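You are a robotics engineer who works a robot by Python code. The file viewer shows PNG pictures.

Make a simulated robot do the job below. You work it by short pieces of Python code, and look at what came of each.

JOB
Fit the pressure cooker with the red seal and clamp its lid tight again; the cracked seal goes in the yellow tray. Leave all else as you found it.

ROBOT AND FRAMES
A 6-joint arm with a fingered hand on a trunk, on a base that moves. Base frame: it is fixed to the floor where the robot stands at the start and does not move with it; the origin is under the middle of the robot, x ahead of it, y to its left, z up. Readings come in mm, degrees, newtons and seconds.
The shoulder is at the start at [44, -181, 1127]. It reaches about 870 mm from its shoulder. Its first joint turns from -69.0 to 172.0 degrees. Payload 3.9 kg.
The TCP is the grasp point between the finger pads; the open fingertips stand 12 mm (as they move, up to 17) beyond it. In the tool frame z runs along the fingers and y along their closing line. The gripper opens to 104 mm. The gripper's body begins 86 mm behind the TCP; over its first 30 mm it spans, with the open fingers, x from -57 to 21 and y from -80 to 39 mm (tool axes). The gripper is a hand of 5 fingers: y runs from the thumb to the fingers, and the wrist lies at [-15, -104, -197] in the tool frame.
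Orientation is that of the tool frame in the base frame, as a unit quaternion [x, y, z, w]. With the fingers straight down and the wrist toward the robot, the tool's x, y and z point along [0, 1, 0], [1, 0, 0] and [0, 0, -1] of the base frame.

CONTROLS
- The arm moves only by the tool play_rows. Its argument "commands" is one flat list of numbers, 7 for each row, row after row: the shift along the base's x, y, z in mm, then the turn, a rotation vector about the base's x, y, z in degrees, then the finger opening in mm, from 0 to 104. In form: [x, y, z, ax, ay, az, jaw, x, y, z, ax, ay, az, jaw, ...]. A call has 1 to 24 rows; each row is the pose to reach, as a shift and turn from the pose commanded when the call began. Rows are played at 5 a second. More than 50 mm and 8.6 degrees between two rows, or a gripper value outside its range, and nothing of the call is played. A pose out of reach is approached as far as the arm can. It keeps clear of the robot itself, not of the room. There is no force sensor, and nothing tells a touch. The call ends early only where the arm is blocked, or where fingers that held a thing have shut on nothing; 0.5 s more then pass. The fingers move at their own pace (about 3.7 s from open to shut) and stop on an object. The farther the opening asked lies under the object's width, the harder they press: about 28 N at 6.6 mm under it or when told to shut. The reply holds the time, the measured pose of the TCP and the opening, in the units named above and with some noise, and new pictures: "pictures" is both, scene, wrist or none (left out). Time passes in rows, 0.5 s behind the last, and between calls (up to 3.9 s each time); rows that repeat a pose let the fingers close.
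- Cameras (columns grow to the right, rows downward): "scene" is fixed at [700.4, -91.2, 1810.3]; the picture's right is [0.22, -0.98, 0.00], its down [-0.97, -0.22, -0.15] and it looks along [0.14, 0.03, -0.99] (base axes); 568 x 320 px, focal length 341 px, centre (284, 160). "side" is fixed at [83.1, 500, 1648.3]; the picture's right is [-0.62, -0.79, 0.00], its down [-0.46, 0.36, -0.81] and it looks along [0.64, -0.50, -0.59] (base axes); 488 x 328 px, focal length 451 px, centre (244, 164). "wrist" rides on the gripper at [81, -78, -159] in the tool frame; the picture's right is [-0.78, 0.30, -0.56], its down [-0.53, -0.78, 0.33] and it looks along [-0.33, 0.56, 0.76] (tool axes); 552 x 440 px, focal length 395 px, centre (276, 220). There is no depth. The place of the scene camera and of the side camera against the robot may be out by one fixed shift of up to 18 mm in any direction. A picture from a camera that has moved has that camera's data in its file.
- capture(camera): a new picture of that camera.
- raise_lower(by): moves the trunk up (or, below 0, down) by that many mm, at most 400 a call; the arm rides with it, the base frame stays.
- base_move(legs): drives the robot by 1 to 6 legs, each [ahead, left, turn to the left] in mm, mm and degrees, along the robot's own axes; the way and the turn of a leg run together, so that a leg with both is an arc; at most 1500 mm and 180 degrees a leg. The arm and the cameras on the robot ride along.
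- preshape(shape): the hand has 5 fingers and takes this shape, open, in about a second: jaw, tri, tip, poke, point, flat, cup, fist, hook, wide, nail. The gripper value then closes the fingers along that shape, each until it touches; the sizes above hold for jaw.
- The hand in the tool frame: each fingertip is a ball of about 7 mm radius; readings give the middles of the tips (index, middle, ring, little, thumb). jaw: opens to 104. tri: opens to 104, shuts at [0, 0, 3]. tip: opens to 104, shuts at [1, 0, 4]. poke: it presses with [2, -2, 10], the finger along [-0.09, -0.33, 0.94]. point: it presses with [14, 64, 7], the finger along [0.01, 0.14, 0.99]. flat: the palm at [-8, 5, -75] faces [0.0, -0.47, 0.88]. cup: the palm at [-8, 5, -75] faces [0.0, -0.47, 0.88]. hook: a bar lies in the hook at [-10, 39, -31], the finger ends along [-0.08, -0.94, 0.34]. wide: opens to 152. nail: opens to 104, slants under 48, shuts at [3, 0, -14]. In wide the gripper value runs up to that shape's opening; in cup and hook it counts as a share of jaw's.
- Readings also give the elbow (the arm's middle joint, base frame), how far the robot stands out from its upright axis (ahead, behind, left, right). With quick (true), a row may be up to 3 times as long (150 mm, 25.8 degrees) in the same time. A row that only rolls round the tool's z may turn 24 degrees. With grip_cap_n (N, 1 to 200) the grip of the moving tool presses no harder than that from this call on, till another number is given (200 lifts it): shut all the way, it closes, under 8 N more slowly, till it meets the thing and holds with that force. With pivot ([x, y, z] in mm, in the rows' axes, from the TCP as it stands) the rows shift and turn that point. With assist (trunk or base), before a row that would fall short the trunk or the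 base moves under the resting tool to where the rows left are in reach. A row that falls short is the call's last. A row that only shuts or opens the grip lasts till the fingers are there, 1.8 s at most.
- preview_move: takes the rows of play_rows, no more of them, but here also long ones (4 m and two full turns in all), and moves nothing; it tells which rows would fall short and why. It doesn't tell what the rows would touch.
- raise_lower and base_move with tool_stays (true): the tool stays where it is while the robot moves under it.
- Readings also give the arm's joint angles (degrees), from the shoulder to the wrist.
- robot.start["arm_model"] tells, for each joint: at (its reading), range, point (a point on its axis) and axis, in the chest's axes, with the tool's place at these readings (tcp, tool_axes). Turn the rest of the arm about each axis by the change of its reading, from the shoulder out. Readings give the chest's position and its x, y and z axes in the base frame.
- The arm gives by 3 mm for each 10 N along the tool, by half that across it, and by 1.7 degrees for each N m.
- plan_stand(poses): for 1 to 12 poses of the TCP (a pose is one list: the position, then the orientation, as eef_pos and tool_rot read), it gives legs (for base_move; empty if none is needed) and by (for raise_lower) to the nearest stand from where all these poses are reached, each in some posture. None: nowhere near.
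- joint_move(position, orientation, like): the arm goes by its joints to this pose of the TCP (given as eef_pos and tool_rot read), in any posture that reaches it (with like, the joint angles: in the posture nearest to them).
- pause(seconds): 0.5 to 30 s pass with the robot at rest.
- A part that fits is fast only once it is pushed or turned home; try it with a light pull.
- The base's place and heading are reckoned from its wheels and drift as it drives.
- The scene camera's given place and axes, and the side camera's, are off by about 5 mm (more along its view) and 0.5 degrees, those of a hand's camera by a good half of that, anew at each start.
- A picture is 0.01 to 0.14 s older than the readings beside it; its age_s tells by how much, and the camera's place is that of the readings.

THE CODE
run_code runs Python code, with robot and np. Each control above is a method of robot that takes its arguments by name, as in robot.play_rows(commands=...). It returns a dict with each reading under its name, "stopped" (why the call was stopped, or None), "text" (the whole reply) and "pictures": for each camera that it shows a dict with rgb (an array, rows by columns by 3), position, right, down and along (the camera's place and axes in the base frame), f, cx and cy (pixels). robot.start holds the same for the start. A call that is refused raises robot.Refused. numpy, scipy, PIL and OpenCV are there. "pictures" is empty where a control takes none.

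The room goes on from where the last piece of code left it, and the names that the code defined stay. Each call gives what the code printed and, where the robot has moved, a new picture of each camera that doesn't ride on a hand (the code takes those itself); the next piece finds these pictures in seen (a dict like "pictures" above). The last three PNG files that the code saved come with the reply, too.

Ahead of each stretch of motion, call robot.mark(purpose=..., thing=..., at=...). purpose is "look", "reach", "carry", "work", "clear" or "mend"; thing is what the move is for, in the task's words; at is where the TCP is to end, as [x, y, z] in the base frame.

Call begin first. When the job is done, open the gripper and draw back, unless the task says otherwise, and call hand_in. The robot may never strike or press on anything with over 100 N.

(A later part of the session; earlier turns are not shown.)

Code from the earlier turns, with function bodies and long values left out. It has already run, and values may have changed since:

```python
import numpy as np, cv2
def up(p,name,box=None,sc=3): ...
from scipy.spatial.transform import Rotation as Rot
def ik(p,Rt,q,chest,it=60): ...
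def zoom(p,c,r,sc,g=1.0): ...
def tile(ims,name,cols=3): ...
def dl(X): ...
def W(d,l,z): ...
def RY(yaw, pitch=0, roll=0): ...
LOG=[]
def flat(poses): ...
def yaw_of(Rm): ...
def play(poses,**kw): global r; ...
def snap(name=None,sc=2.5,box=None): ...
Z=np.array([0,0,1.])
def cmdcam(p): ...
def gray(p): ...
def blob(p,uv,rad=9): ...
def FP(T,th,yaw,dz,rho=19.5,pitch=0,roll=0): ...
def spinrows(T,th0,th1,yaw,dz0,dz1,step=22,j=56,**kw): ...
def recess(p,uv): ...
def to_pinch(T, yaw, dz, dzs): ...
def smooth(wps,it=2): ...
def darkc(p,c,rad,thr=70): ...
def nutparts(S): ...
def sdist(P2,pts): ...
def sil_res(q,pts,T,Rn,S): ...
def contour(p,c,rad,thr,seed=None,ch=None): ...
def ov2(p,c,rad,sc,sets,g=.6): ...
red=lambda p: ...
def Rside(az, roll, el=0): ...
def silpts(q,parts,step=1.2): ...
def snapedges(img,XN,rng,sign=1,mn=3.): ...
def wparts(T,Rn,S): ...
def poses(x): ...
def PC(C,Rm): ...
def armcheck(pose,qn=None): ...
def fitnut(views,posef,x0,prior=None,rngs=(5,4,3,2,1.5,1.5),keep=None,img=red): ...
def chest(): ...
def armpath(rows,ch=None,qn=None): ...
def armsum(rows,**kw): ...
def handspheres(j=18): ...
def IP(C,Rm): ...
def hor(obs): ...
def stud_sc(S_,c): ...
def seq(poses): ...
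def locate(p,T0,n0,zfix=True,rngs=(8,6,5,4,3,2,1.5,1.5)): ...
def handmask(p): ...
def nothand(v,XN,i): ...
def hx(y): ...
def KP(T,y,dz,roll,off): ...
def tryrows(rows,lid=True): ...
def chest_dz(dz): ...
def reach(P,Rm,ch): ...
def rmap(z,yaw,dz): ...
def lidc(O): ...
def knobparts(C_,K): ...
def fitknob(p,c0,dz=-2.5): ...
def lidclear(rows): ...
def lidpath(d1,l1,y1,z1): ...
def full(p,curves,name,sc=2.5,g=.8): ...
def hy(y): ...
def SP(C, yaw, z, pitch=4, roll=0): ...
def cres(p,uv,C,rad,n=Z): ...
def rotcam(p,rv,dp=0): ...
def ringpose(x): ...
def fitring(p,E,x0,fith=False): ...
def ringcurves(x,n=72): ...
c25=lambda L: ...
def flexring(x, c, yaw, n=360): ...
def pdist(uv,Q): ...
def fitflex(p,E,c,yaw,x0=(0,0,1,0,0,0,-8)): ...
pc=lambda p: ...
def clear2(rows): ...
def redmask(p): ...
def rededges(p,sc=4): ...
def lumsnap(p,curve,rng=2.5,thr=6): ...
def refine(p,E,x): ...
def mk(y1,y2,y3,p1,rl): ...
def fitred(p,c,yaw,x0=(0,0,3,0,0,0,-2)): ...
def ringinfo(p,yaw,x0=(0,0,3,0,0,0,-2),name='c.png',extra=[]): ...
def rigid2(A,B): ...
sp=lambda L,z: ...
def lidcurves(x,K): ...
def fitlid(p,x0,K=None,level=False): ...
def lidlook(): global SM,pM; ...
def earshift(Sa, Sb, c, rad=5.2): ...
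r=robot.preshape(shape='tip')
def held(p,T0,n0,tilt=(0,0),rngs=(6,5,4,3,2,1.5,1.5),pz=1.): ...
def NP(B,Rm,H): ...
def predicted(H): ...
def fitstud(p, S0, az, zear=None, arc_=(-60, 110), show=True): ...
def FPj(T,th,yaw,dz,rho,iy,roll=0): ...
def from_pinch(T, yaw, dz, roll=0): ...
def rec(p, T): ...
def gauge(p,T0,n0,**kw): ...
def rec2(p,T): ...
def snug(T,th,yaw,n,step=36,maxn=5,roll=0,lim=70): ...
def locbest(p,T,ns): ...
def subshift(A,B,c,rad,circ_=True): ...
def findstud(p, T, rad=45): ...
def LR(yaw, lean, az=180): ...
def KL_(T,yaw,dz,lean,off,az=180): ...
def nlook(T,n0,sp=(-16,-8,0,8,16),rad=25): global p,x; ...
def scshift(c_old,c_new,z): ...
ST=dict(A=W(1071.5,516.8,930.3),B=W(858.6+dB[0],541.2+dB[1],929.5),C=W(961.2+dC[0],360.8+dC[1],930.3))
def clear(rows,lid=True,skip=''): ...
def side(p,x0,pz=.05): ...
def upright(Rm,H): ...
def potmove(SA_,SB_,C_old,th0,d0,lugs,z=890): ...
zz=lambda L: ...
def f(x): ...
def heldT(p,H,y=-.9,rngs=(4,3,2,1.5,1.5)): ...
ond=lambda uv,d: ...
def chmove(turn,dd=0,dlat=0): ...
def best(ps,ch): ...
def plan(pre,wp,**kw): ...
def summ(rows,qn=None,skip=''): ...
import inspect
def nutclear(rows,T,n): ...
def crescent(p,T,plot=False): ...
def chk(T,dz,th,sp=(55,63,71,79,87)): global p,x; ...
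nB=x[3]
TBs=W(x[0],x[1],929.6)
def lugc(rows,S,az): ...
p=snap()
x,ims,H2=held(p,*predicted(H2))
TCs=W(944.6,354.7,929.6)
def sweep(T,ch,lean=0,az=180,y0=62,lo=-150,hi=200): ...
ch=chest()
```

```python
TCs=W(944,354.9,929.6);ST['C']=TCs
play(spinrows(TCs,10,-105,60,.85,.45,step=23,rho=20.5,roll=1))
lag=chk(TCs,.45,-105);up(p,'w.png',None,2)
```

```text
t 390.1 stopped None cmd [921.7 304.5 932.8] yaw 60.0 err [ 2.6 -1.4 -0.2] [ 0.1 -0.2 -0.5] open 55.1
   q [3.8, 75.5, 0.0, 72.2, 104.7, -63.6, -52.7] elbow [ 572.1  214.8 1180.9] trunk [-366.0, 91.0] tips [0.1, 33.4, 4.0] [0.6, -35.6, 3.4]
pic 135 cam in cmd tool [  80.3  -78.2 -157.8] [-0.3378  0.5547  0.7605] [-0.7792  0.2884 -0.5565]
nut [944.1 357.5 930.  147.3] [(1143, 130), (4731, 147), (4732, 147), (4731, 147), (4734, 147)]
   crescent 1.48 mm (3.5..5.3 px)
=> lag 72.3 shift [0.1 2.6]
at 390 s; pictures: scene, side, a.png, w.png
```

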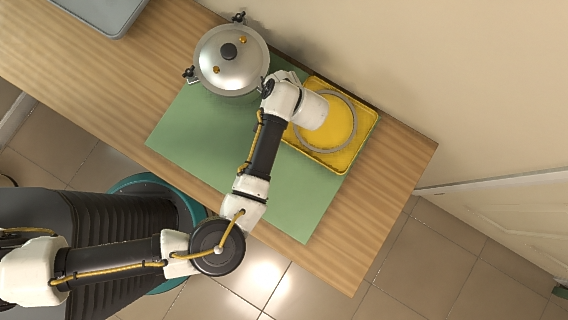

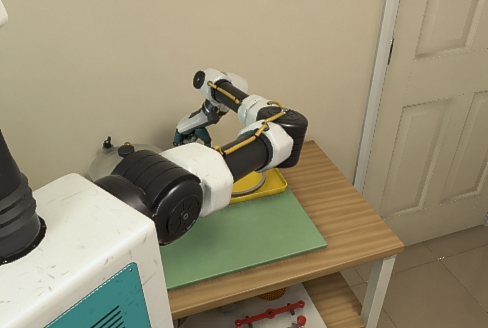

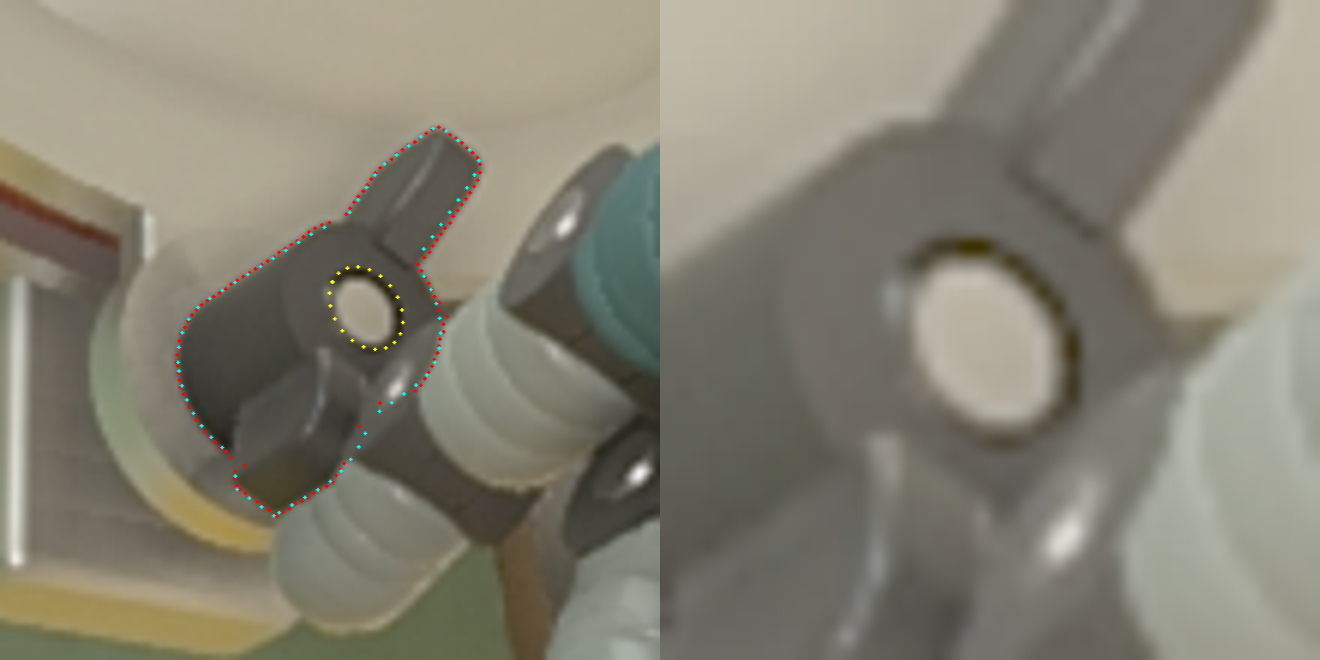

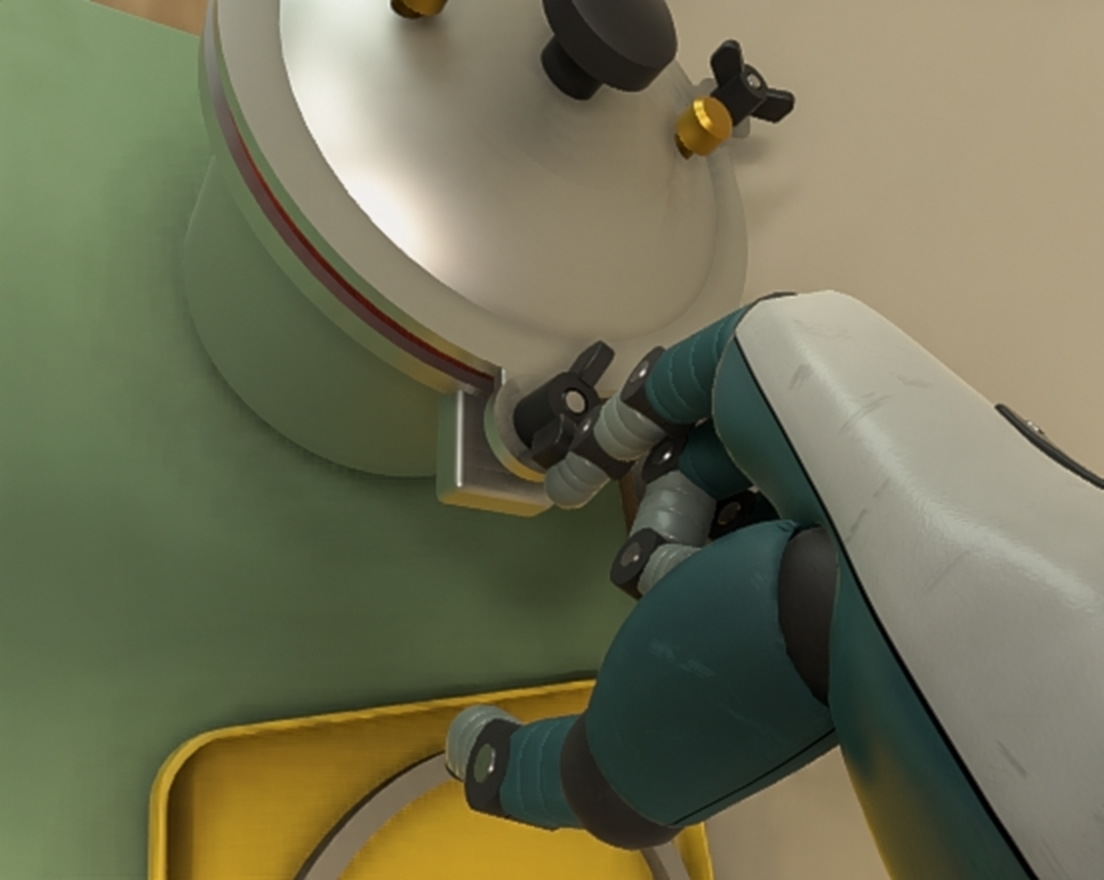

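```python
nC=x[3];TCs=W(943.8,355.3,929.8)
KC=lambda y,dz,off:KL_(TCs,y,dz,9,off,135)
rows=plan([],[(*FP(TCs,-92,60,10,rho=21,roll=1),56,12),(*FP(TCs,-92,64,24,rho=14,roll=0),40,16),(*KC(94,26,0),25,22),(*KC(99,17,0),25,12)],w=8.2)
summ(rows,skip='C');print(nutclear(rows,TCs,nC))
r2=[(*KC(99,d,0),25) for d in(10,5.5)];print(nutclear(r2,TCs,nC))
summ(rows+r2+[(*KC(y,5.5,3),25) for y in range(92,-90,-8)],qn=np.array(r['joint angles']),skip='C')
```

```text
8 err 0.0 [   7.   52.    0.   57.   70. -101.  -89.] [ 41.  74.   0.  71. 102. -67. -53.] [7. 4. 0. 3. 6. 7. 7.] {'pot': (18, 0), 'dome': (19, 0), 'stud': (139, 2), 'lug': (15, 0), 'wall': (117, 26), 'floor': (155, 0)} every row is in reach
fingertips at the last pose, as now bent (base f
[-0.0, 6.8, 8.4, 8.9, 12.9, 7.4, 4.8, 3.5]
[3.1, 3.1]
33 err 0.0 [ -15.   29.    0.   55.  -21. -106.  -90.] [ 41.  78.   0. 100. 102. -39.  95.] [ 8.  5.  0.  8. 11.  9. 17.] {'pot': (7, 5), 'dome': (9, 6), 'stud': (123, 8), 'lug': (7, 0), 'wall': (91, 27), 'floor': (147, 5)}
at 390 s; pictures: scene, side
```

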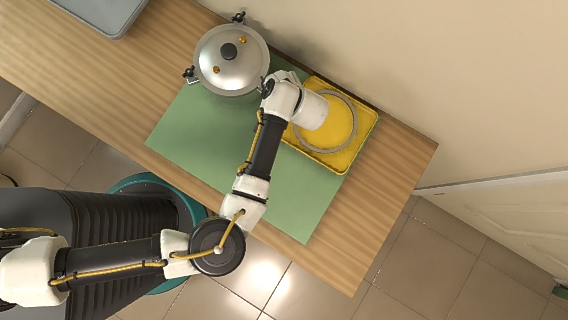

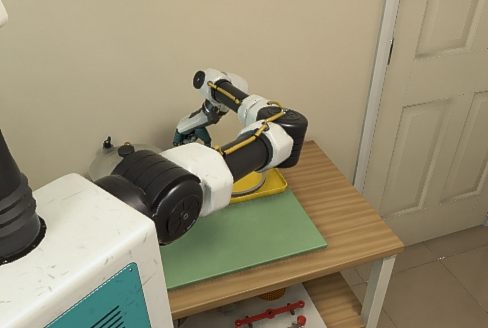

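```python
robot.mark(purpose='work',thing='wing nut',at=KC(60,5.5,0)[0].tolist())
play(rows);p=snap();x,ims=locbest(p,TCs+Z*.3,[nC-6,nC,nC+6]);d_=dl(W(*x[:3])-TCs)[:2];print(d_);assert np.abs(d_).max()<4
TCs=TCs+W(*d_,0)*.7;ST['C']=TCs;im0=ims[0]
def key(K,T,y0,y1,o0,o1,pre=[],lagg=(57,65,73,81)):
    global p,x,ims
    n=int(np.ceil((y0-y1)/8));play(pre+[(*K(y0+(y1-y0)*f,5.5,o0+(o1-o0)*min(1,f*1.5)),25) for f in np.linspace(0,1,n+1)[1:]])
    p=snap();x,ims=locbest(p,T,[y1+l for l in lagg]);print('=> yaw',y1,'n %.1f lag %.1f'%(x[3],x[3]-y1),'shift',dl(W(*x[:3])-T)[:2],'thumb',r['fingertips'][4][0])
key(KC,TCs,99,60,0,3,[(*KC(99,d,0),25) for d in(10,5.5)]);tile([im0,ims[0]],'a.png',2)
```

```text
t 392.4 stopped None cmd [943.7 356.  943.9] yaw 98.7 err [ 2.3 -0.4 -1.5] [ 0.4 -0.1 -0.2] open 23.9
   q [39.5, 52.8, 0.0, 58.5, 71.4, -100.9, -87.5] elbow [ 635.5  322.9 1124.8] trunk [-366.0, 91.0] tips [-0.2, 18.8, 4.6] [0.1, -19.8, 3.8]
pic 136 cam in cmd tool [  80.5  -79.  -157.5] [-0.3368  0.5575  0.7587] [-0.7781  0.2891 -0.5578]
nut [944.4 355.2 930.1 148. ] [(4611, 148), (4611, 148), (4615, 148)]
[ 0.6 -0.1]
t 394.4 stopped None cmd [941.7 357.2 932.4] yaw 59.8 err [ 1.  -0.  -0.2] [ 0.2 -0.1 -0.1] open 24.5
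   q [4.3, 70.4, 0.0, 85.8, 84.0, -58.2, -39.2] elbow [ 567.   220.  1153.7] trunk [-366.0, 91.0] tips [-0.2, 18.8, 4.6] [-1.2, -21.6, 2.8]
pic 137 cam in cmd tool [  79.7  -79.  -157.8] [-0.3352  0.5591  0.7584] [-0.7771  0.2912 -0.558 ]
nut [944.7 354.9 929.8 120.9] [(5668, 121), (5678, 121), (5672, 121), (5677, 121)]
=> yaw 60 n 120.9 lag 60.9 shift [ 0.5 -0.4] thumb -1.2
at 394 s; pictures: scene, side, a.png
```

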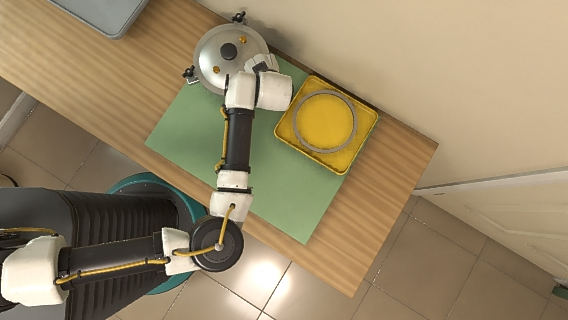

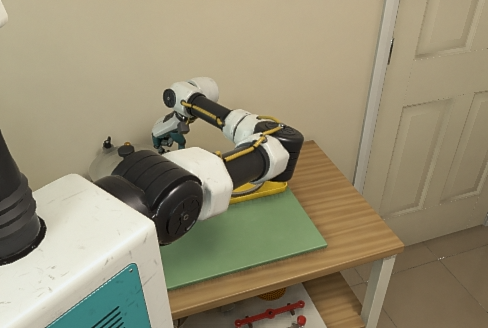

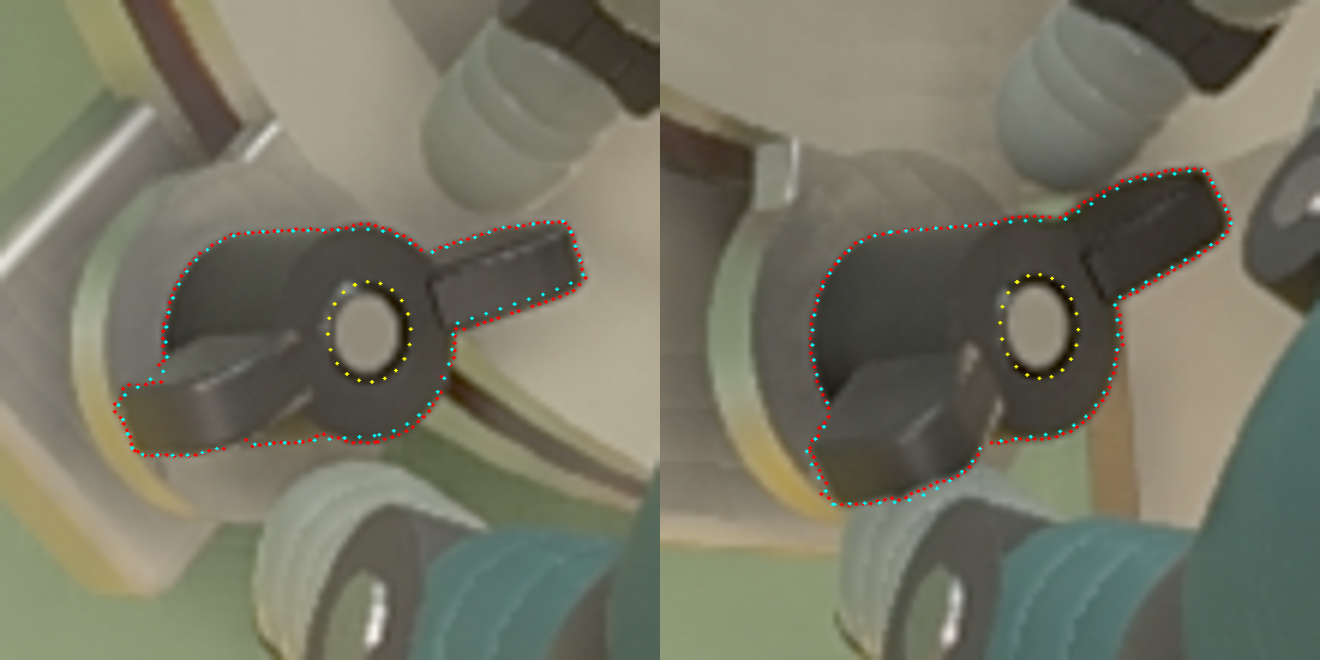

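```python
key(KC,TCs,60,-12,3,2);tile([ims[0],zoom(p,(255,305),82,4,.6)],'a.png',2)
```

```text
t 396.7 stopped None cmd [944.5 357.2 932.4] yaw -11.7 err [-0.7 -0.9 -1. ] [ 0.2 -0.  -0. ] open 23.8
   q [-0.1, 55.1, 0.0, 100.2, 16.5, -70.9, 55.3] elbow [ 536.5  250.7 1074.6] trunk [-366.0, 91.0] tips [0.6, 18.9, 4.4] [-1.2, -21.6, 2.8]
pic 138 cam in cmd tool [  78.7  -79.2 -158.1] [-0.3315  0.5555  0.7625] [-0.7784  0.2956 -0.5538]
nut [945.5 354.1 929.8  52. ] [(5011, 52), (5011, 52), (5001, 52), (5012, 52)]
=> yaw -12 n 52.0 lag 64.0 shift [ 1.3 -1.1] thumb -1.2
at 397 s; pictures: scene, side, a.png
```

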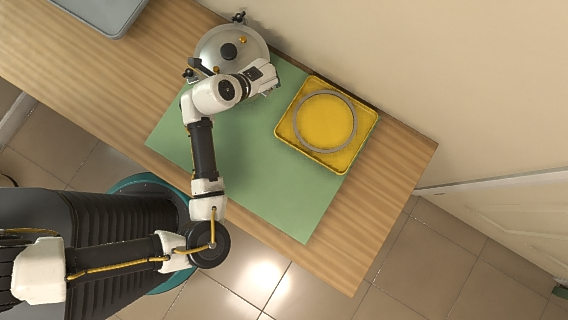

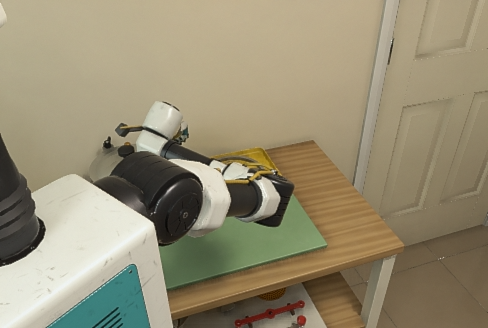

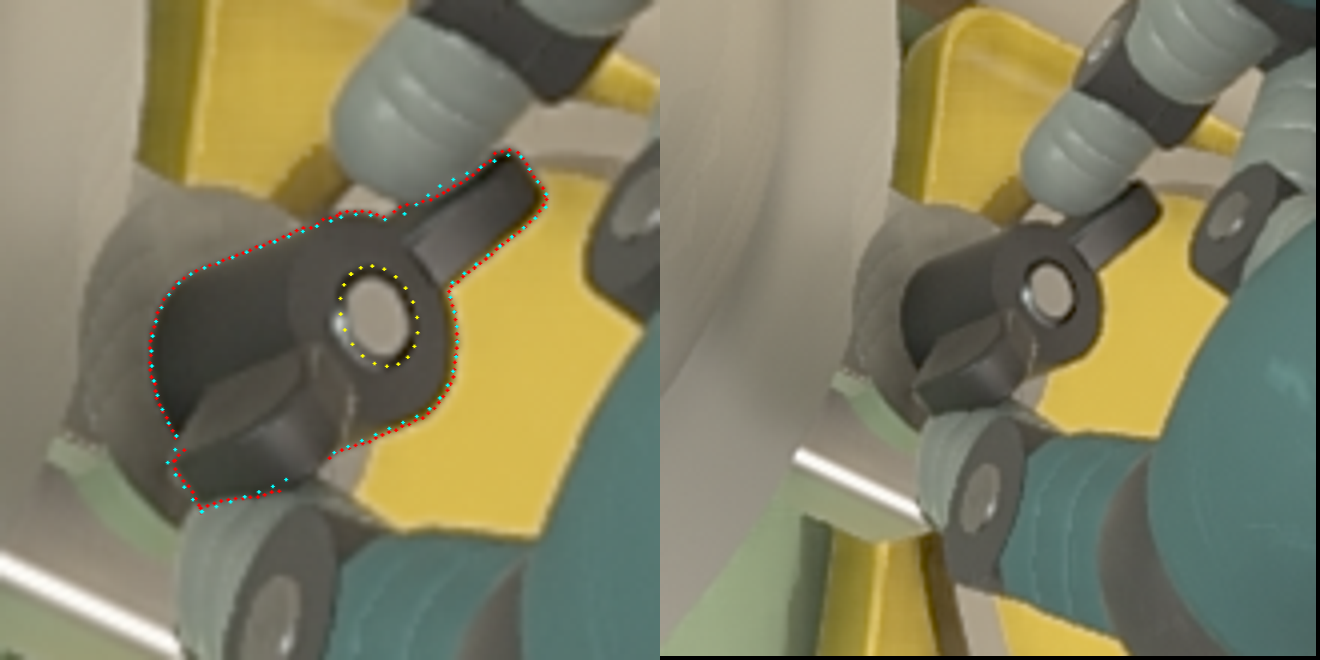

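```python
TCs=TCs+W(.6,-.5,0);ST['C']=TCs
key(KC,TCs,-12,-52,2,2.8);im0=ims[0]
if r['fingertips'][4][0]>-5.5 and np.abs(dl(W(*x[:3])-TCs)[:2]).max()<3.5:
    o=max(2.8,-r['fingertips'][4][0]*.7);key(KC,TCs,-52,-84,2.8,o)
tile([im0,ims[0]],'a.png',2)
```

```text
t 398.3 stopped None cmd [946.6 356.4 932.4] yaw -52.1 err [-0.2 -0.3 -1.3] [ 0.   0.  -0.2] open 22.5
   q [18.5, 35.6, 0.0, 87.6, -10.2, -94.0, 74.3] elbow [ 565.3  362.1 1013.3] trunk [-366.0, 91.0] tips [2.0, 12.4, 2.2] [-5.5, -16.3, 1.5]
pic 139 cam in cmd tool [  80.2  -78.7 -157.7] [-0.3349  0.5539  0.7622] [-0.7764  0.2961 -0.5563]
nut [944.4 353.6 929.8  19.6] [(4083, 20), (4084, 20), (4083, 20), (4082, 20)]
=> yaw -52 n 19.6 lag 71.6 shift [-0.4 -1.1] thumb -5.5
at 398 s; pictures: scene, side, a.png
```

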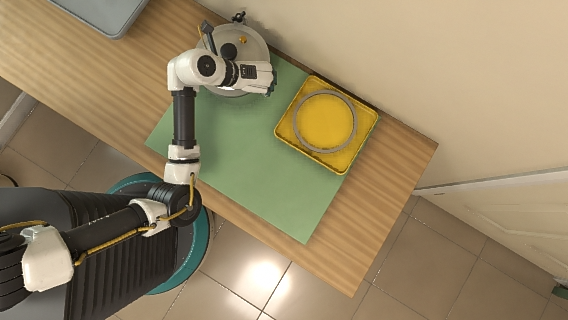

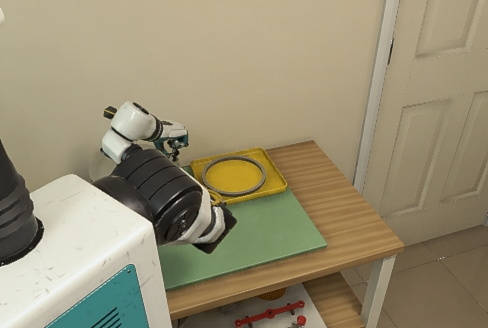

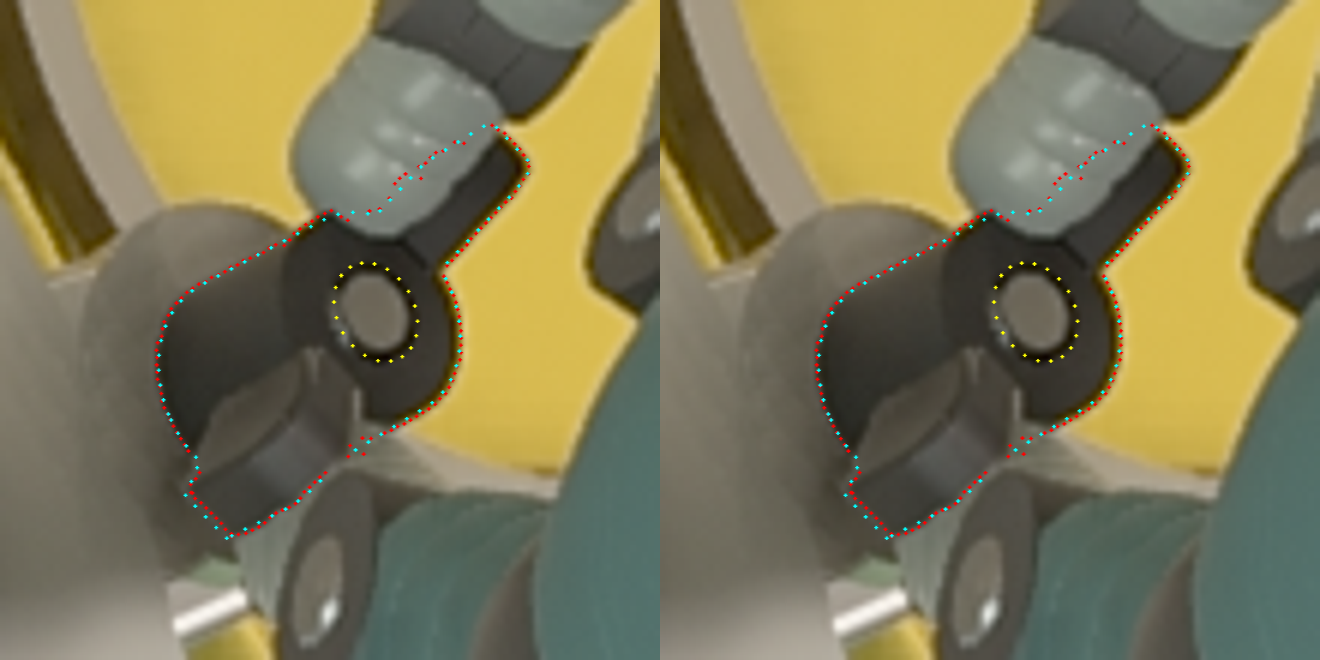

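```python
def key(K,T,y0,y1,o0,o1,pre=[],lagg=(57,65,73,81,89),d0=5.5,d1=5.5,j=25,st=8):
    global p,x,ims
    n=int(np.ceil((y0-y1)/st));play(pre+[(*K(y0+(y1-y0)*f,d0+(d1-d0)*f,o0+(o1-o0)*min(1,f*1.5)),j) for f in np.linspace(0,1,n+1)[1:]])
    p=snap();x,ims=locbest(p,T,[y1+l for l in lagg]);print('=> yaw',y1,'n %.1f lag %.1f'%(x[3],x[3]-y1),'shift',dl(W(*x[:3])-T)[:2],'thumb',r['fingertips'][4][0])
    tile([ims[0],zoom(p,(262,300),82,4,.6)],'a.png',2)
key(KC,TCs,-52,-66,2.8,3.8,d1=3,st=5)
```

```text
t 399.4 stopped None cmd [947.8 356.2 929.9] yaw -66.2 err [-0.3  0.1  1.2] [-0.2  0.  -0.1] open 21.6
   q [24.7, 31.7, 0.0, 80.1, -16.8, -99.3, 82.8] elbow [ 585.5  393.7 1017.2] trunk [-366.0, 91.0] tips [0.4, 14.8, 3.2] [-7.8, -17.7, 2.0]
pic 140 cam in cmd tool [  80.6  -78.  -160.5] [-0.3359  0.5586  0.7584] [-0.7756  0.2928 -0.5592]
nut [944.7 355.8 929.8   9.4] [(2276, -19), (3925, 9), (3928, 9), (3926, 9), (3927, 9)]
=> yaw -66 n 9.4 lag 75.4 shift [-0.2  1.1] thumb -7.8
at 399 s; pictures: scene, side, a.png
```

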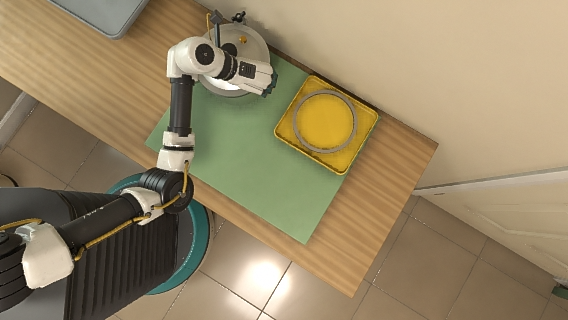

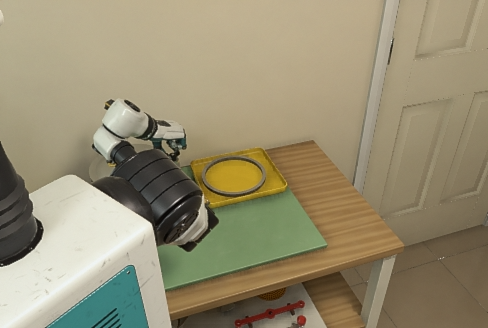

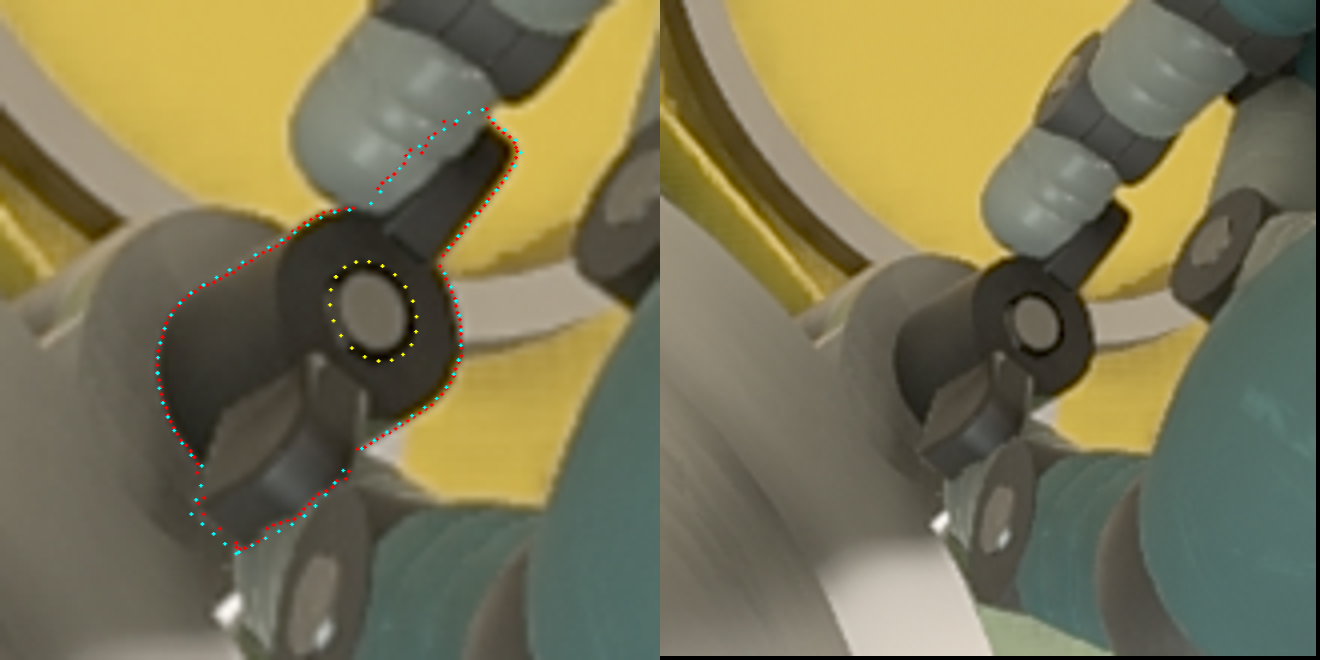

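```python
for c,rr in LOG:
    if rr['time']<150 and abs(rr['fingertips'][4][0])>3:print(rr['time'],round(yaw_of(c['R'])),c['j'],rr['fingertips'][0],rr['fingertips'][4],Rot.from_matrix(Rot.from_quat(rr['tool_rot']).as_matrix()@c['R'].T).as_rotvec(degrees=True).round(1))
key(KC,TCs,-66,-78,3.8,5,d0=3,d1=3,st=4)
```

```text
16.6 18 6 [0.6, 12.8, 2.5] [11.0, -9.9, 0.9] [-0.4 -0.2 -1.1]
20.9 80 25 [0.2, 21.2, 3.9] [6.6, -20.9, 3.0] [ 0.5  0.1 -0.5]
102.3 77 25 [0.1, 19.2, 3.4] [7.5, -20.1, 2.1] [ 0.5  0.2 -0.7]
103.7 84 25 [0.7, 17.2, 4.5] [7.9, -20.2, 2.9] [ 0.5  0.  -0.3]
t 400.4 stopped None cmd [949.1 355.8 929.9] yaw -78.3 err [-1.2 -0.1  2.1] [-0.4  0.   0.4] open 20.7
   q [29.7, 29.5, 0.0, 73.3, -20.3, -103.3, 90.7] elbow [ 601.6  417.7 1020.9] trunk [-366.0, 91.0] tips [0.9, 16.2, 4.1] [-8.7, -18.6, 2.6]
pic 141 cam in cmd tool [  77.8  -78.2 -159.7] [-0.3296  0.5648  0.7565] [-0.7747  0.2963 -0.5587]
nut [945.4 356.5 929.8  -1. ] [(1817, -19), (3825, -1), (3829, -1), (3572, 0), (3827, -1)]
=> yaw -78 n -1.0 lag 77.0 shift [0.6 1.7] thumb -8.7
at 400 s; pictures: scene, side, a.png
```

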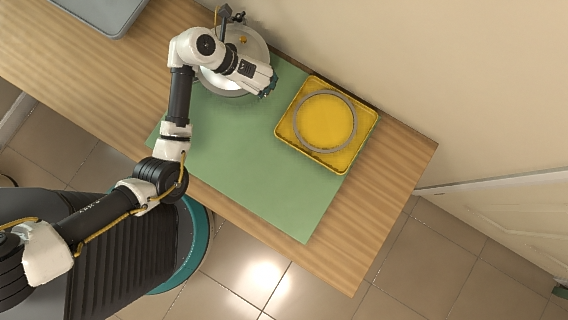

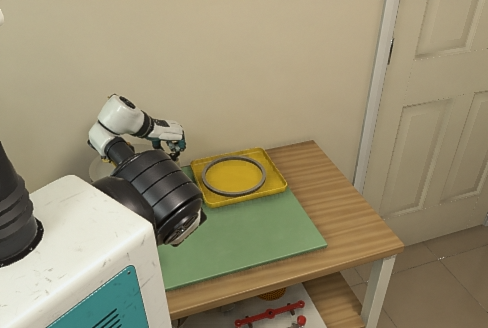

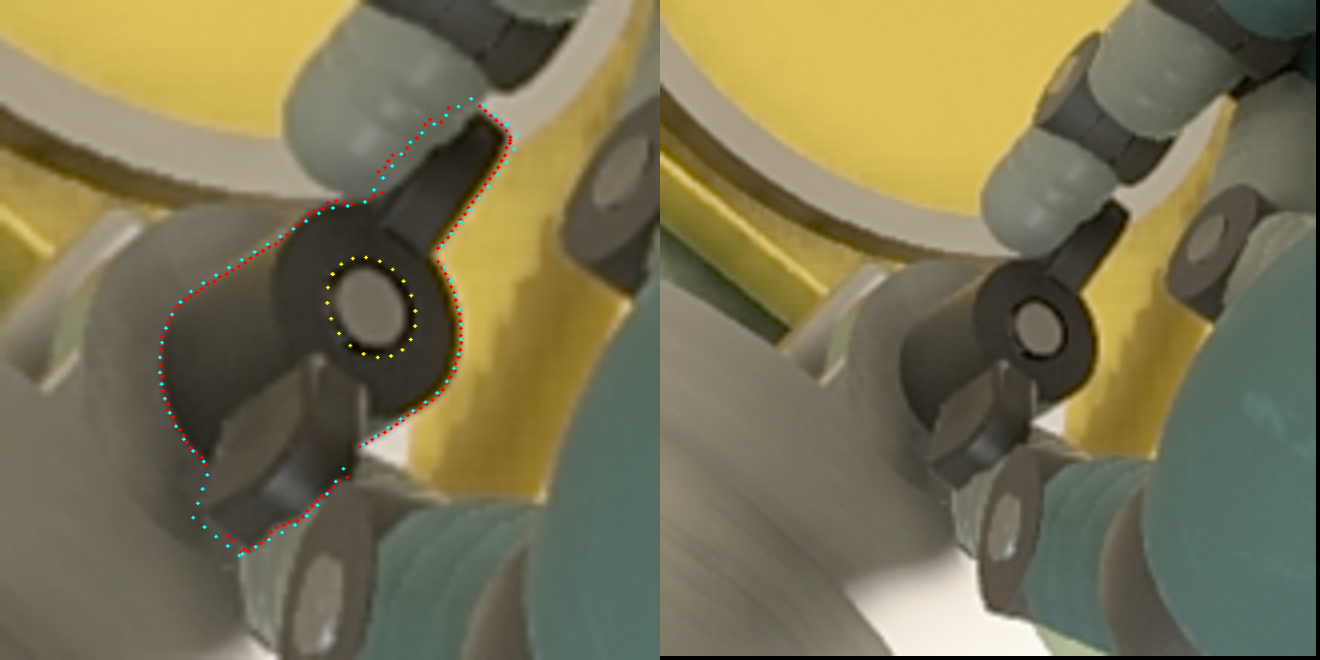

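```python
key(KC,TCs,-78,-92,5,5.5,d0=3,d1=3,st=4.7)
```

```text
t 401.3 stopped None cmd [949.7 354.6 929.9] yaw -92.4 err [-1.2 -0.8  1.3] [-0.6  0.1  0.6] open 20.4
   q [36.0, 27.8, 0.0, 64.3, -22.2, -107.5, 101.2] elbow [ 620.5  438.3 1039. ] trunk [-366.0, 91.0] tips [0.9, 16.2, 4.1] [-11.3, -18.4, 2.9]
pic 142 cam in cmd tool [  79.4  -79.8 -158.9] [-0.3292  0.5643  0.7572] [-0.7738  0.2983 -0.5587]
nut [945.2 356.6 929.8 -15.4] [(1936, -43), (3627, -15), (3633, -15), (3633, -15), (3629, -15)]
=> yaw -92 n -15.4 lag 76.6 shift [0.3 1.8] thumb -11.3
at 401 s; pictures: scene, side, a.png
```

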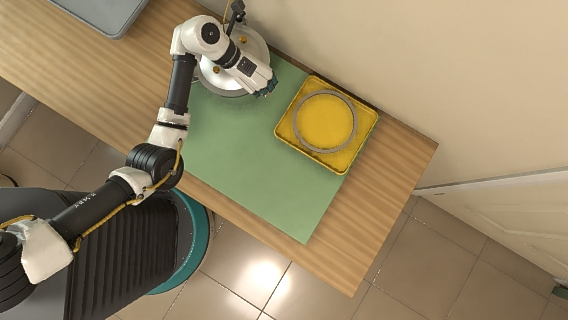

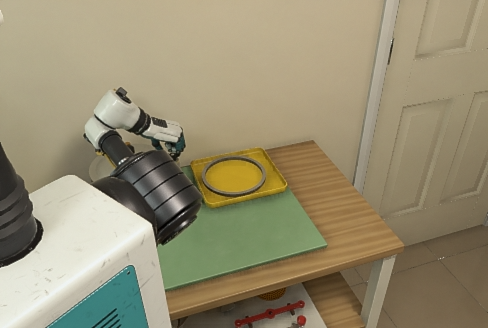

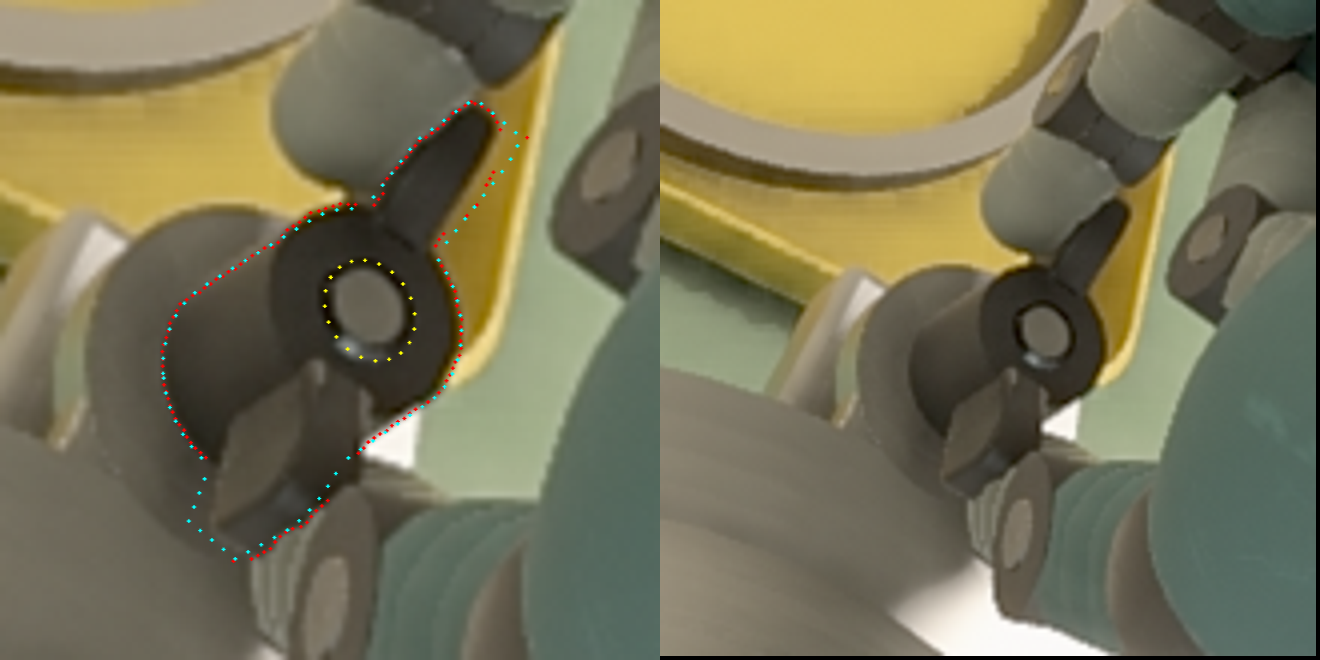

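```python
x,ims=locate(p,TCs+W(.3,1.8,0),-8,rngs=(2,1.5,1.5,1.5));nC=x[3];tile([ims[0],zoom(p,(262,300),82,4,.6)],'a.png',2)
for lean,az in((0,0),(10,180),(10,-135),(10,-90),(18,-90),(18,-135),(10,0)):print(lean,az,sweep(TBs,chest(),lean,az,40))
```

```text
fit [945.2, 356.5, 929.8, -8.5] n [142] med 0.26
   by reported camera [944.8 356.7 929.8]
0 0 [(-60, [29, 7, 0, 88, -34, -111, 74]), (116, [35, 37, 0, 79, 73, -111, -76])]
10 180 [(-76, [28, 4, 0, 87, -40, -112, 93]), (128, [32, 36, 0, 86, 69, -112, -87])]
10 -135 [(-68, [26, 8, 0, 94, -29, -112, 87]), (132, [34, 38, 0, 80, 77, -112, -93])]
10 -90 [(-56, [26, 12, 0, 97, -18, -112, 77]), (124, [36, 39, 0, 73, 83, -110, -88])]
18 -90 [(-52, [22, 18, 0, 103, -4, -110, 81]), (128, [36, 41, 0, 68, 90, -110, -96])]
18 -135 [(-72, [23, 10, 0, 99, -24, -110, 95]), (144, [32, 39, 0, 83, 78, -112, -106])]
10 0 [(-40, [29, 11, 0, 91, -21, -111, 55]), (104, [38, 36, 0, 72, 74, -110, -64])]
at 401 s; pictures: a.png
```

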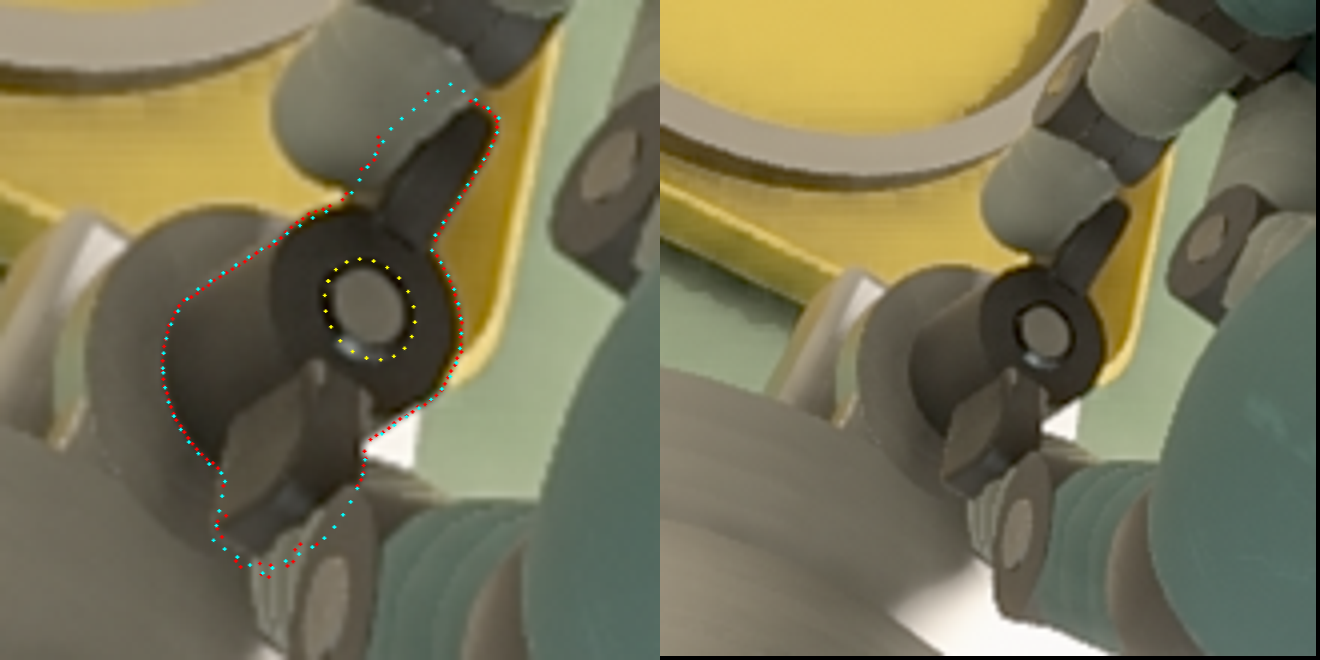

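```python
TCs=W(944.6,355.5,929.8);ST['C']=TCs
pre=[(*KC(y,d,o),25) for y,d,o in((-85,3,4.2),(-77,3.3,2.8),(-69,4.5,1.4),(-61,8,0))]
rows=plan(pre,[(*KC(-52,30,0),30,14),(W(895,410,985),RY(-15),56),(W(850,490,975),RY(25),56),(*FP(TBs,40,45,20,rho=20.5),56,20)],w=8.2)
summ(rows,skip='BC');print(nutclear(rows,TCs,nC),nutclear(rows,TBs,nB))
c_=clear(rows,skip='BC');assert c_['dome'][0]>5
robot.mark(purpose='clear',thing='wing nut',at=rows[6][0].tolist())
```

```text
19 err 2.6 [ -41.   29.    0.   67.  -21. -105.   55.] [ 33. 112.   0. 121.  44. -13.  97.] [ 8. 11.  0.  6.  8. 13.  7.] {'pot': (5, 5), 'dome': (7, 6), 'stud': (141, 7), 'lug': (5, 5), 'wall': (87, 27), 'floor': (145, 5)} would fall short: row 14 (row 14: the arm can't take that pose from th
[-4.9, -4.0, 0.0, 2.6, 4.2, 21.0, 23.5, 28.0, 29.8, 36.9, 48.9, 64.4, 82.1, 101.5, 115.4, 123.5, 131.8, 138.6, 142.1] [131.7, 132.1, 133.0, 135.8, 138.0, 136.4, 135.0, 130.6, 126.4, 122.1, 115.6, 108.3, 98.9, 78.2, 58.2, 39.1, 21.5, 10.4, 11.4]
at 401 s; pictures: scene, side
```

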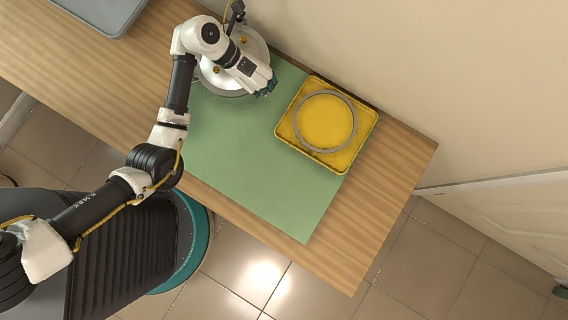

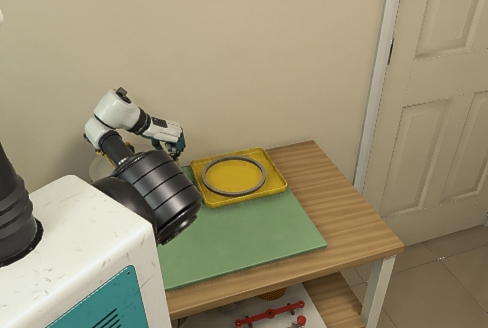

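```python
rows=plan(pre,[(*KC(-55,30,0),30,14),(W(905,420,990),RY(-42),56),(W(865,510,982),RY(-18),56),(*FP(TBs,40,10,20,rho=20.5),56,20)],w=8.2)
summ(rows,skip='BC');print(nutclear(rows,TCs,nC),nutclear(rows,TBs,nB),clear(rows[5:],skip='BC'))
c_=clear(rows[5:],skip='BC');assert c_['dome'][0]>12 and min(nutclear(rows,TBs,nB))>5
assert robot.preview_move(commands=flat(rows))['text'].startswith('every')
robot.mark(purpose='reach',thing='wing nut',at=FP(TBs,40,10,.8,rho=20.5)[0].tolist())
play(rows);p=snap('w.png',2);x,ims=locbest(p,TBs+Z*.8,[nB-8,nB,nB+8]);rec2(p,W(*x[:3]));tile([ims[0],zoom(p,(262,260),82,4,.6)],'a.png',2)
```

```text
15 err 0.0 [  12.   26.    0.   67.  -21. -107.   29.] [ 33.  37.   0. 118.  12. -94.  97.] [4. 3. 0. 7. 5. 5. 6.] {'pot': (5, 5), 'dome': (7, 6), 'stud': (141, 7), 'lug': (5, 5), 'wall': (87, 27), 'floor': (145, 5)} every row is in reach
fingertips at the last pose, as now bent (base f
[-4.9, -4.0, 0.0, 2.6, 4.0, 22.5, 33.4, 53.5, 81.3, 105.2, 124.4, 143.4, 151.0, 156.5, 160.1] [131.7, 132.1, 133.0, 135.8, 137.9, 131.0, 111.2, 92.4, 71.4, 57.0, 46.3, 37.4, 20.6, 10.7, 11.3] {'pot': (31, 0), 'dome': (22, 5), 'stud': (147, 0), 'lug': (30, 0), 'wall': (145, 2), 'floor': (169, 0)}
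t 404.6 stopped None cmd [848.  552.2 952.4] yaw 10.0 err [-0.4 -0.7 -0.4] [-0.3 -0.2 -0.1] open 55.2
   q [12.2, 25.1, 0.0, 118.7, 9.9, -94.6, 28.2] elbow [523.  394.1 974.2] trunk [-366.0, 91.0] tips [-0.7, 34.6, 3.7] [-0.1, -36.0, 3.1]
pic 143 cam in cmd tool [  79.9  -78.6 -157.7] [-0.3363  0.5585  0.7582] [-0.7761  0.2919 -0.5591]
nut [866.9 545.9 930.4  78.6] [(5364, 79), (5363, 79), (5361, 79)]
   blob recess 0.90 side 0.05 area 83
at 405 s; pictures: scene, side, w.png, a.png
```

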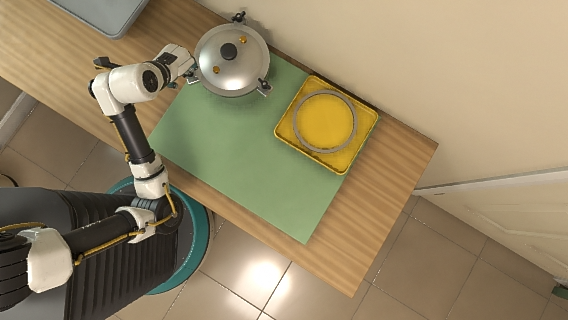

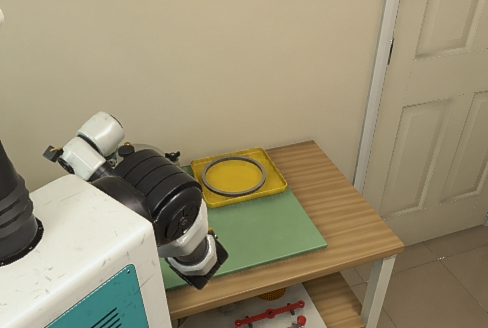

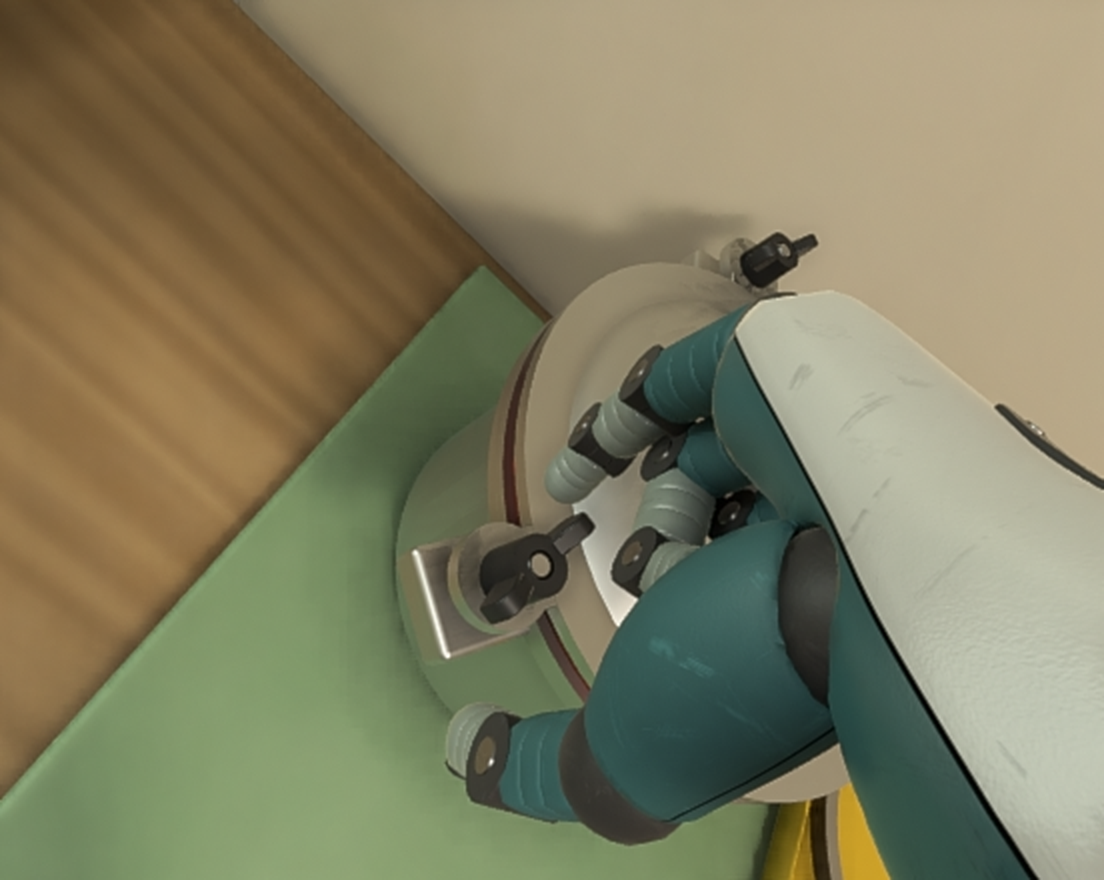

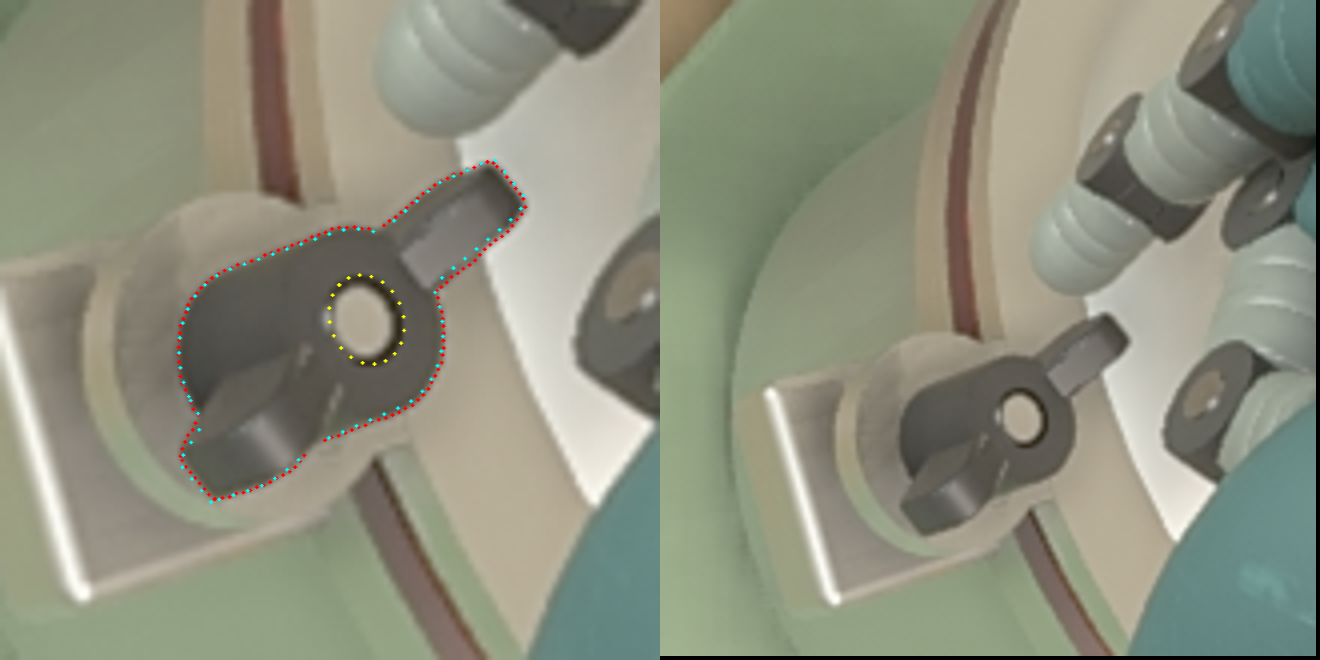

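```python
TBs=W(866.9,545.8,929.6);ST['B']=TBs
rows=[(*FP(TBs,40,10,12,rho=20.5),56),(*FP(TBs,38,10,3,rho=20.5),56)]+spinrows(TBs,38,-125,10,.9,.3,step=24,rho=20.5);summ(rows,skip='B')
robot.mark(purpose='work',thing='wing nut',at=rows[-1][0].tolist())
play(rows);lag=chk(TBs,.3,-125,sp=(47,55,63,71,79))
```

```text
9 err 0.0 [  1.  25.   0. 116.  10. -93.  28.] [ 12.  36.   0. 124.  18. -87.  37.] [2. 3. 0. 2. 2. 2. 2.] {'pot': (10, 0), 'dome': (15, 0), 'stud': (126, 15), 'lug': (10, 0), 'wall': (217, 2), 'floor': (150, 0)} every row is in reach
fingertips at the last pose, as now bent (base f
t 407.7 stopped None cmd [820.8 522.4 932.7] yaw 10.0 err [ 0.2  1.3 -1.4] [-0.  -0.3 -0.4] open 55.3
   q [0.9, 33.7, 0.0, 124.6, 14.4, -88.7, 36.6] elbow [494.5 328.8 983.8] trunk [-366.0, 91.0] tips [-0.2, 33.7, 3.5] [-0.1, -36.0, 3.1]
pic 144 cam in cmd tool [  82.3  -79.3 -157. ] [-0.3392  0.5572  0.7579] [-0.7775  0.2877 -0.5594]
nut [869.  545.4 929.9 118.8] [(5653, 119), (5652, 119), (5651, 119), (5650, 119), (5651, 119)]
   crescent 1.48 mm (4.0..5.8 px)
=> lag 63.8 shift [ 2.1 -0.4]
at 408 s; pictures: scene, side, a.png
```

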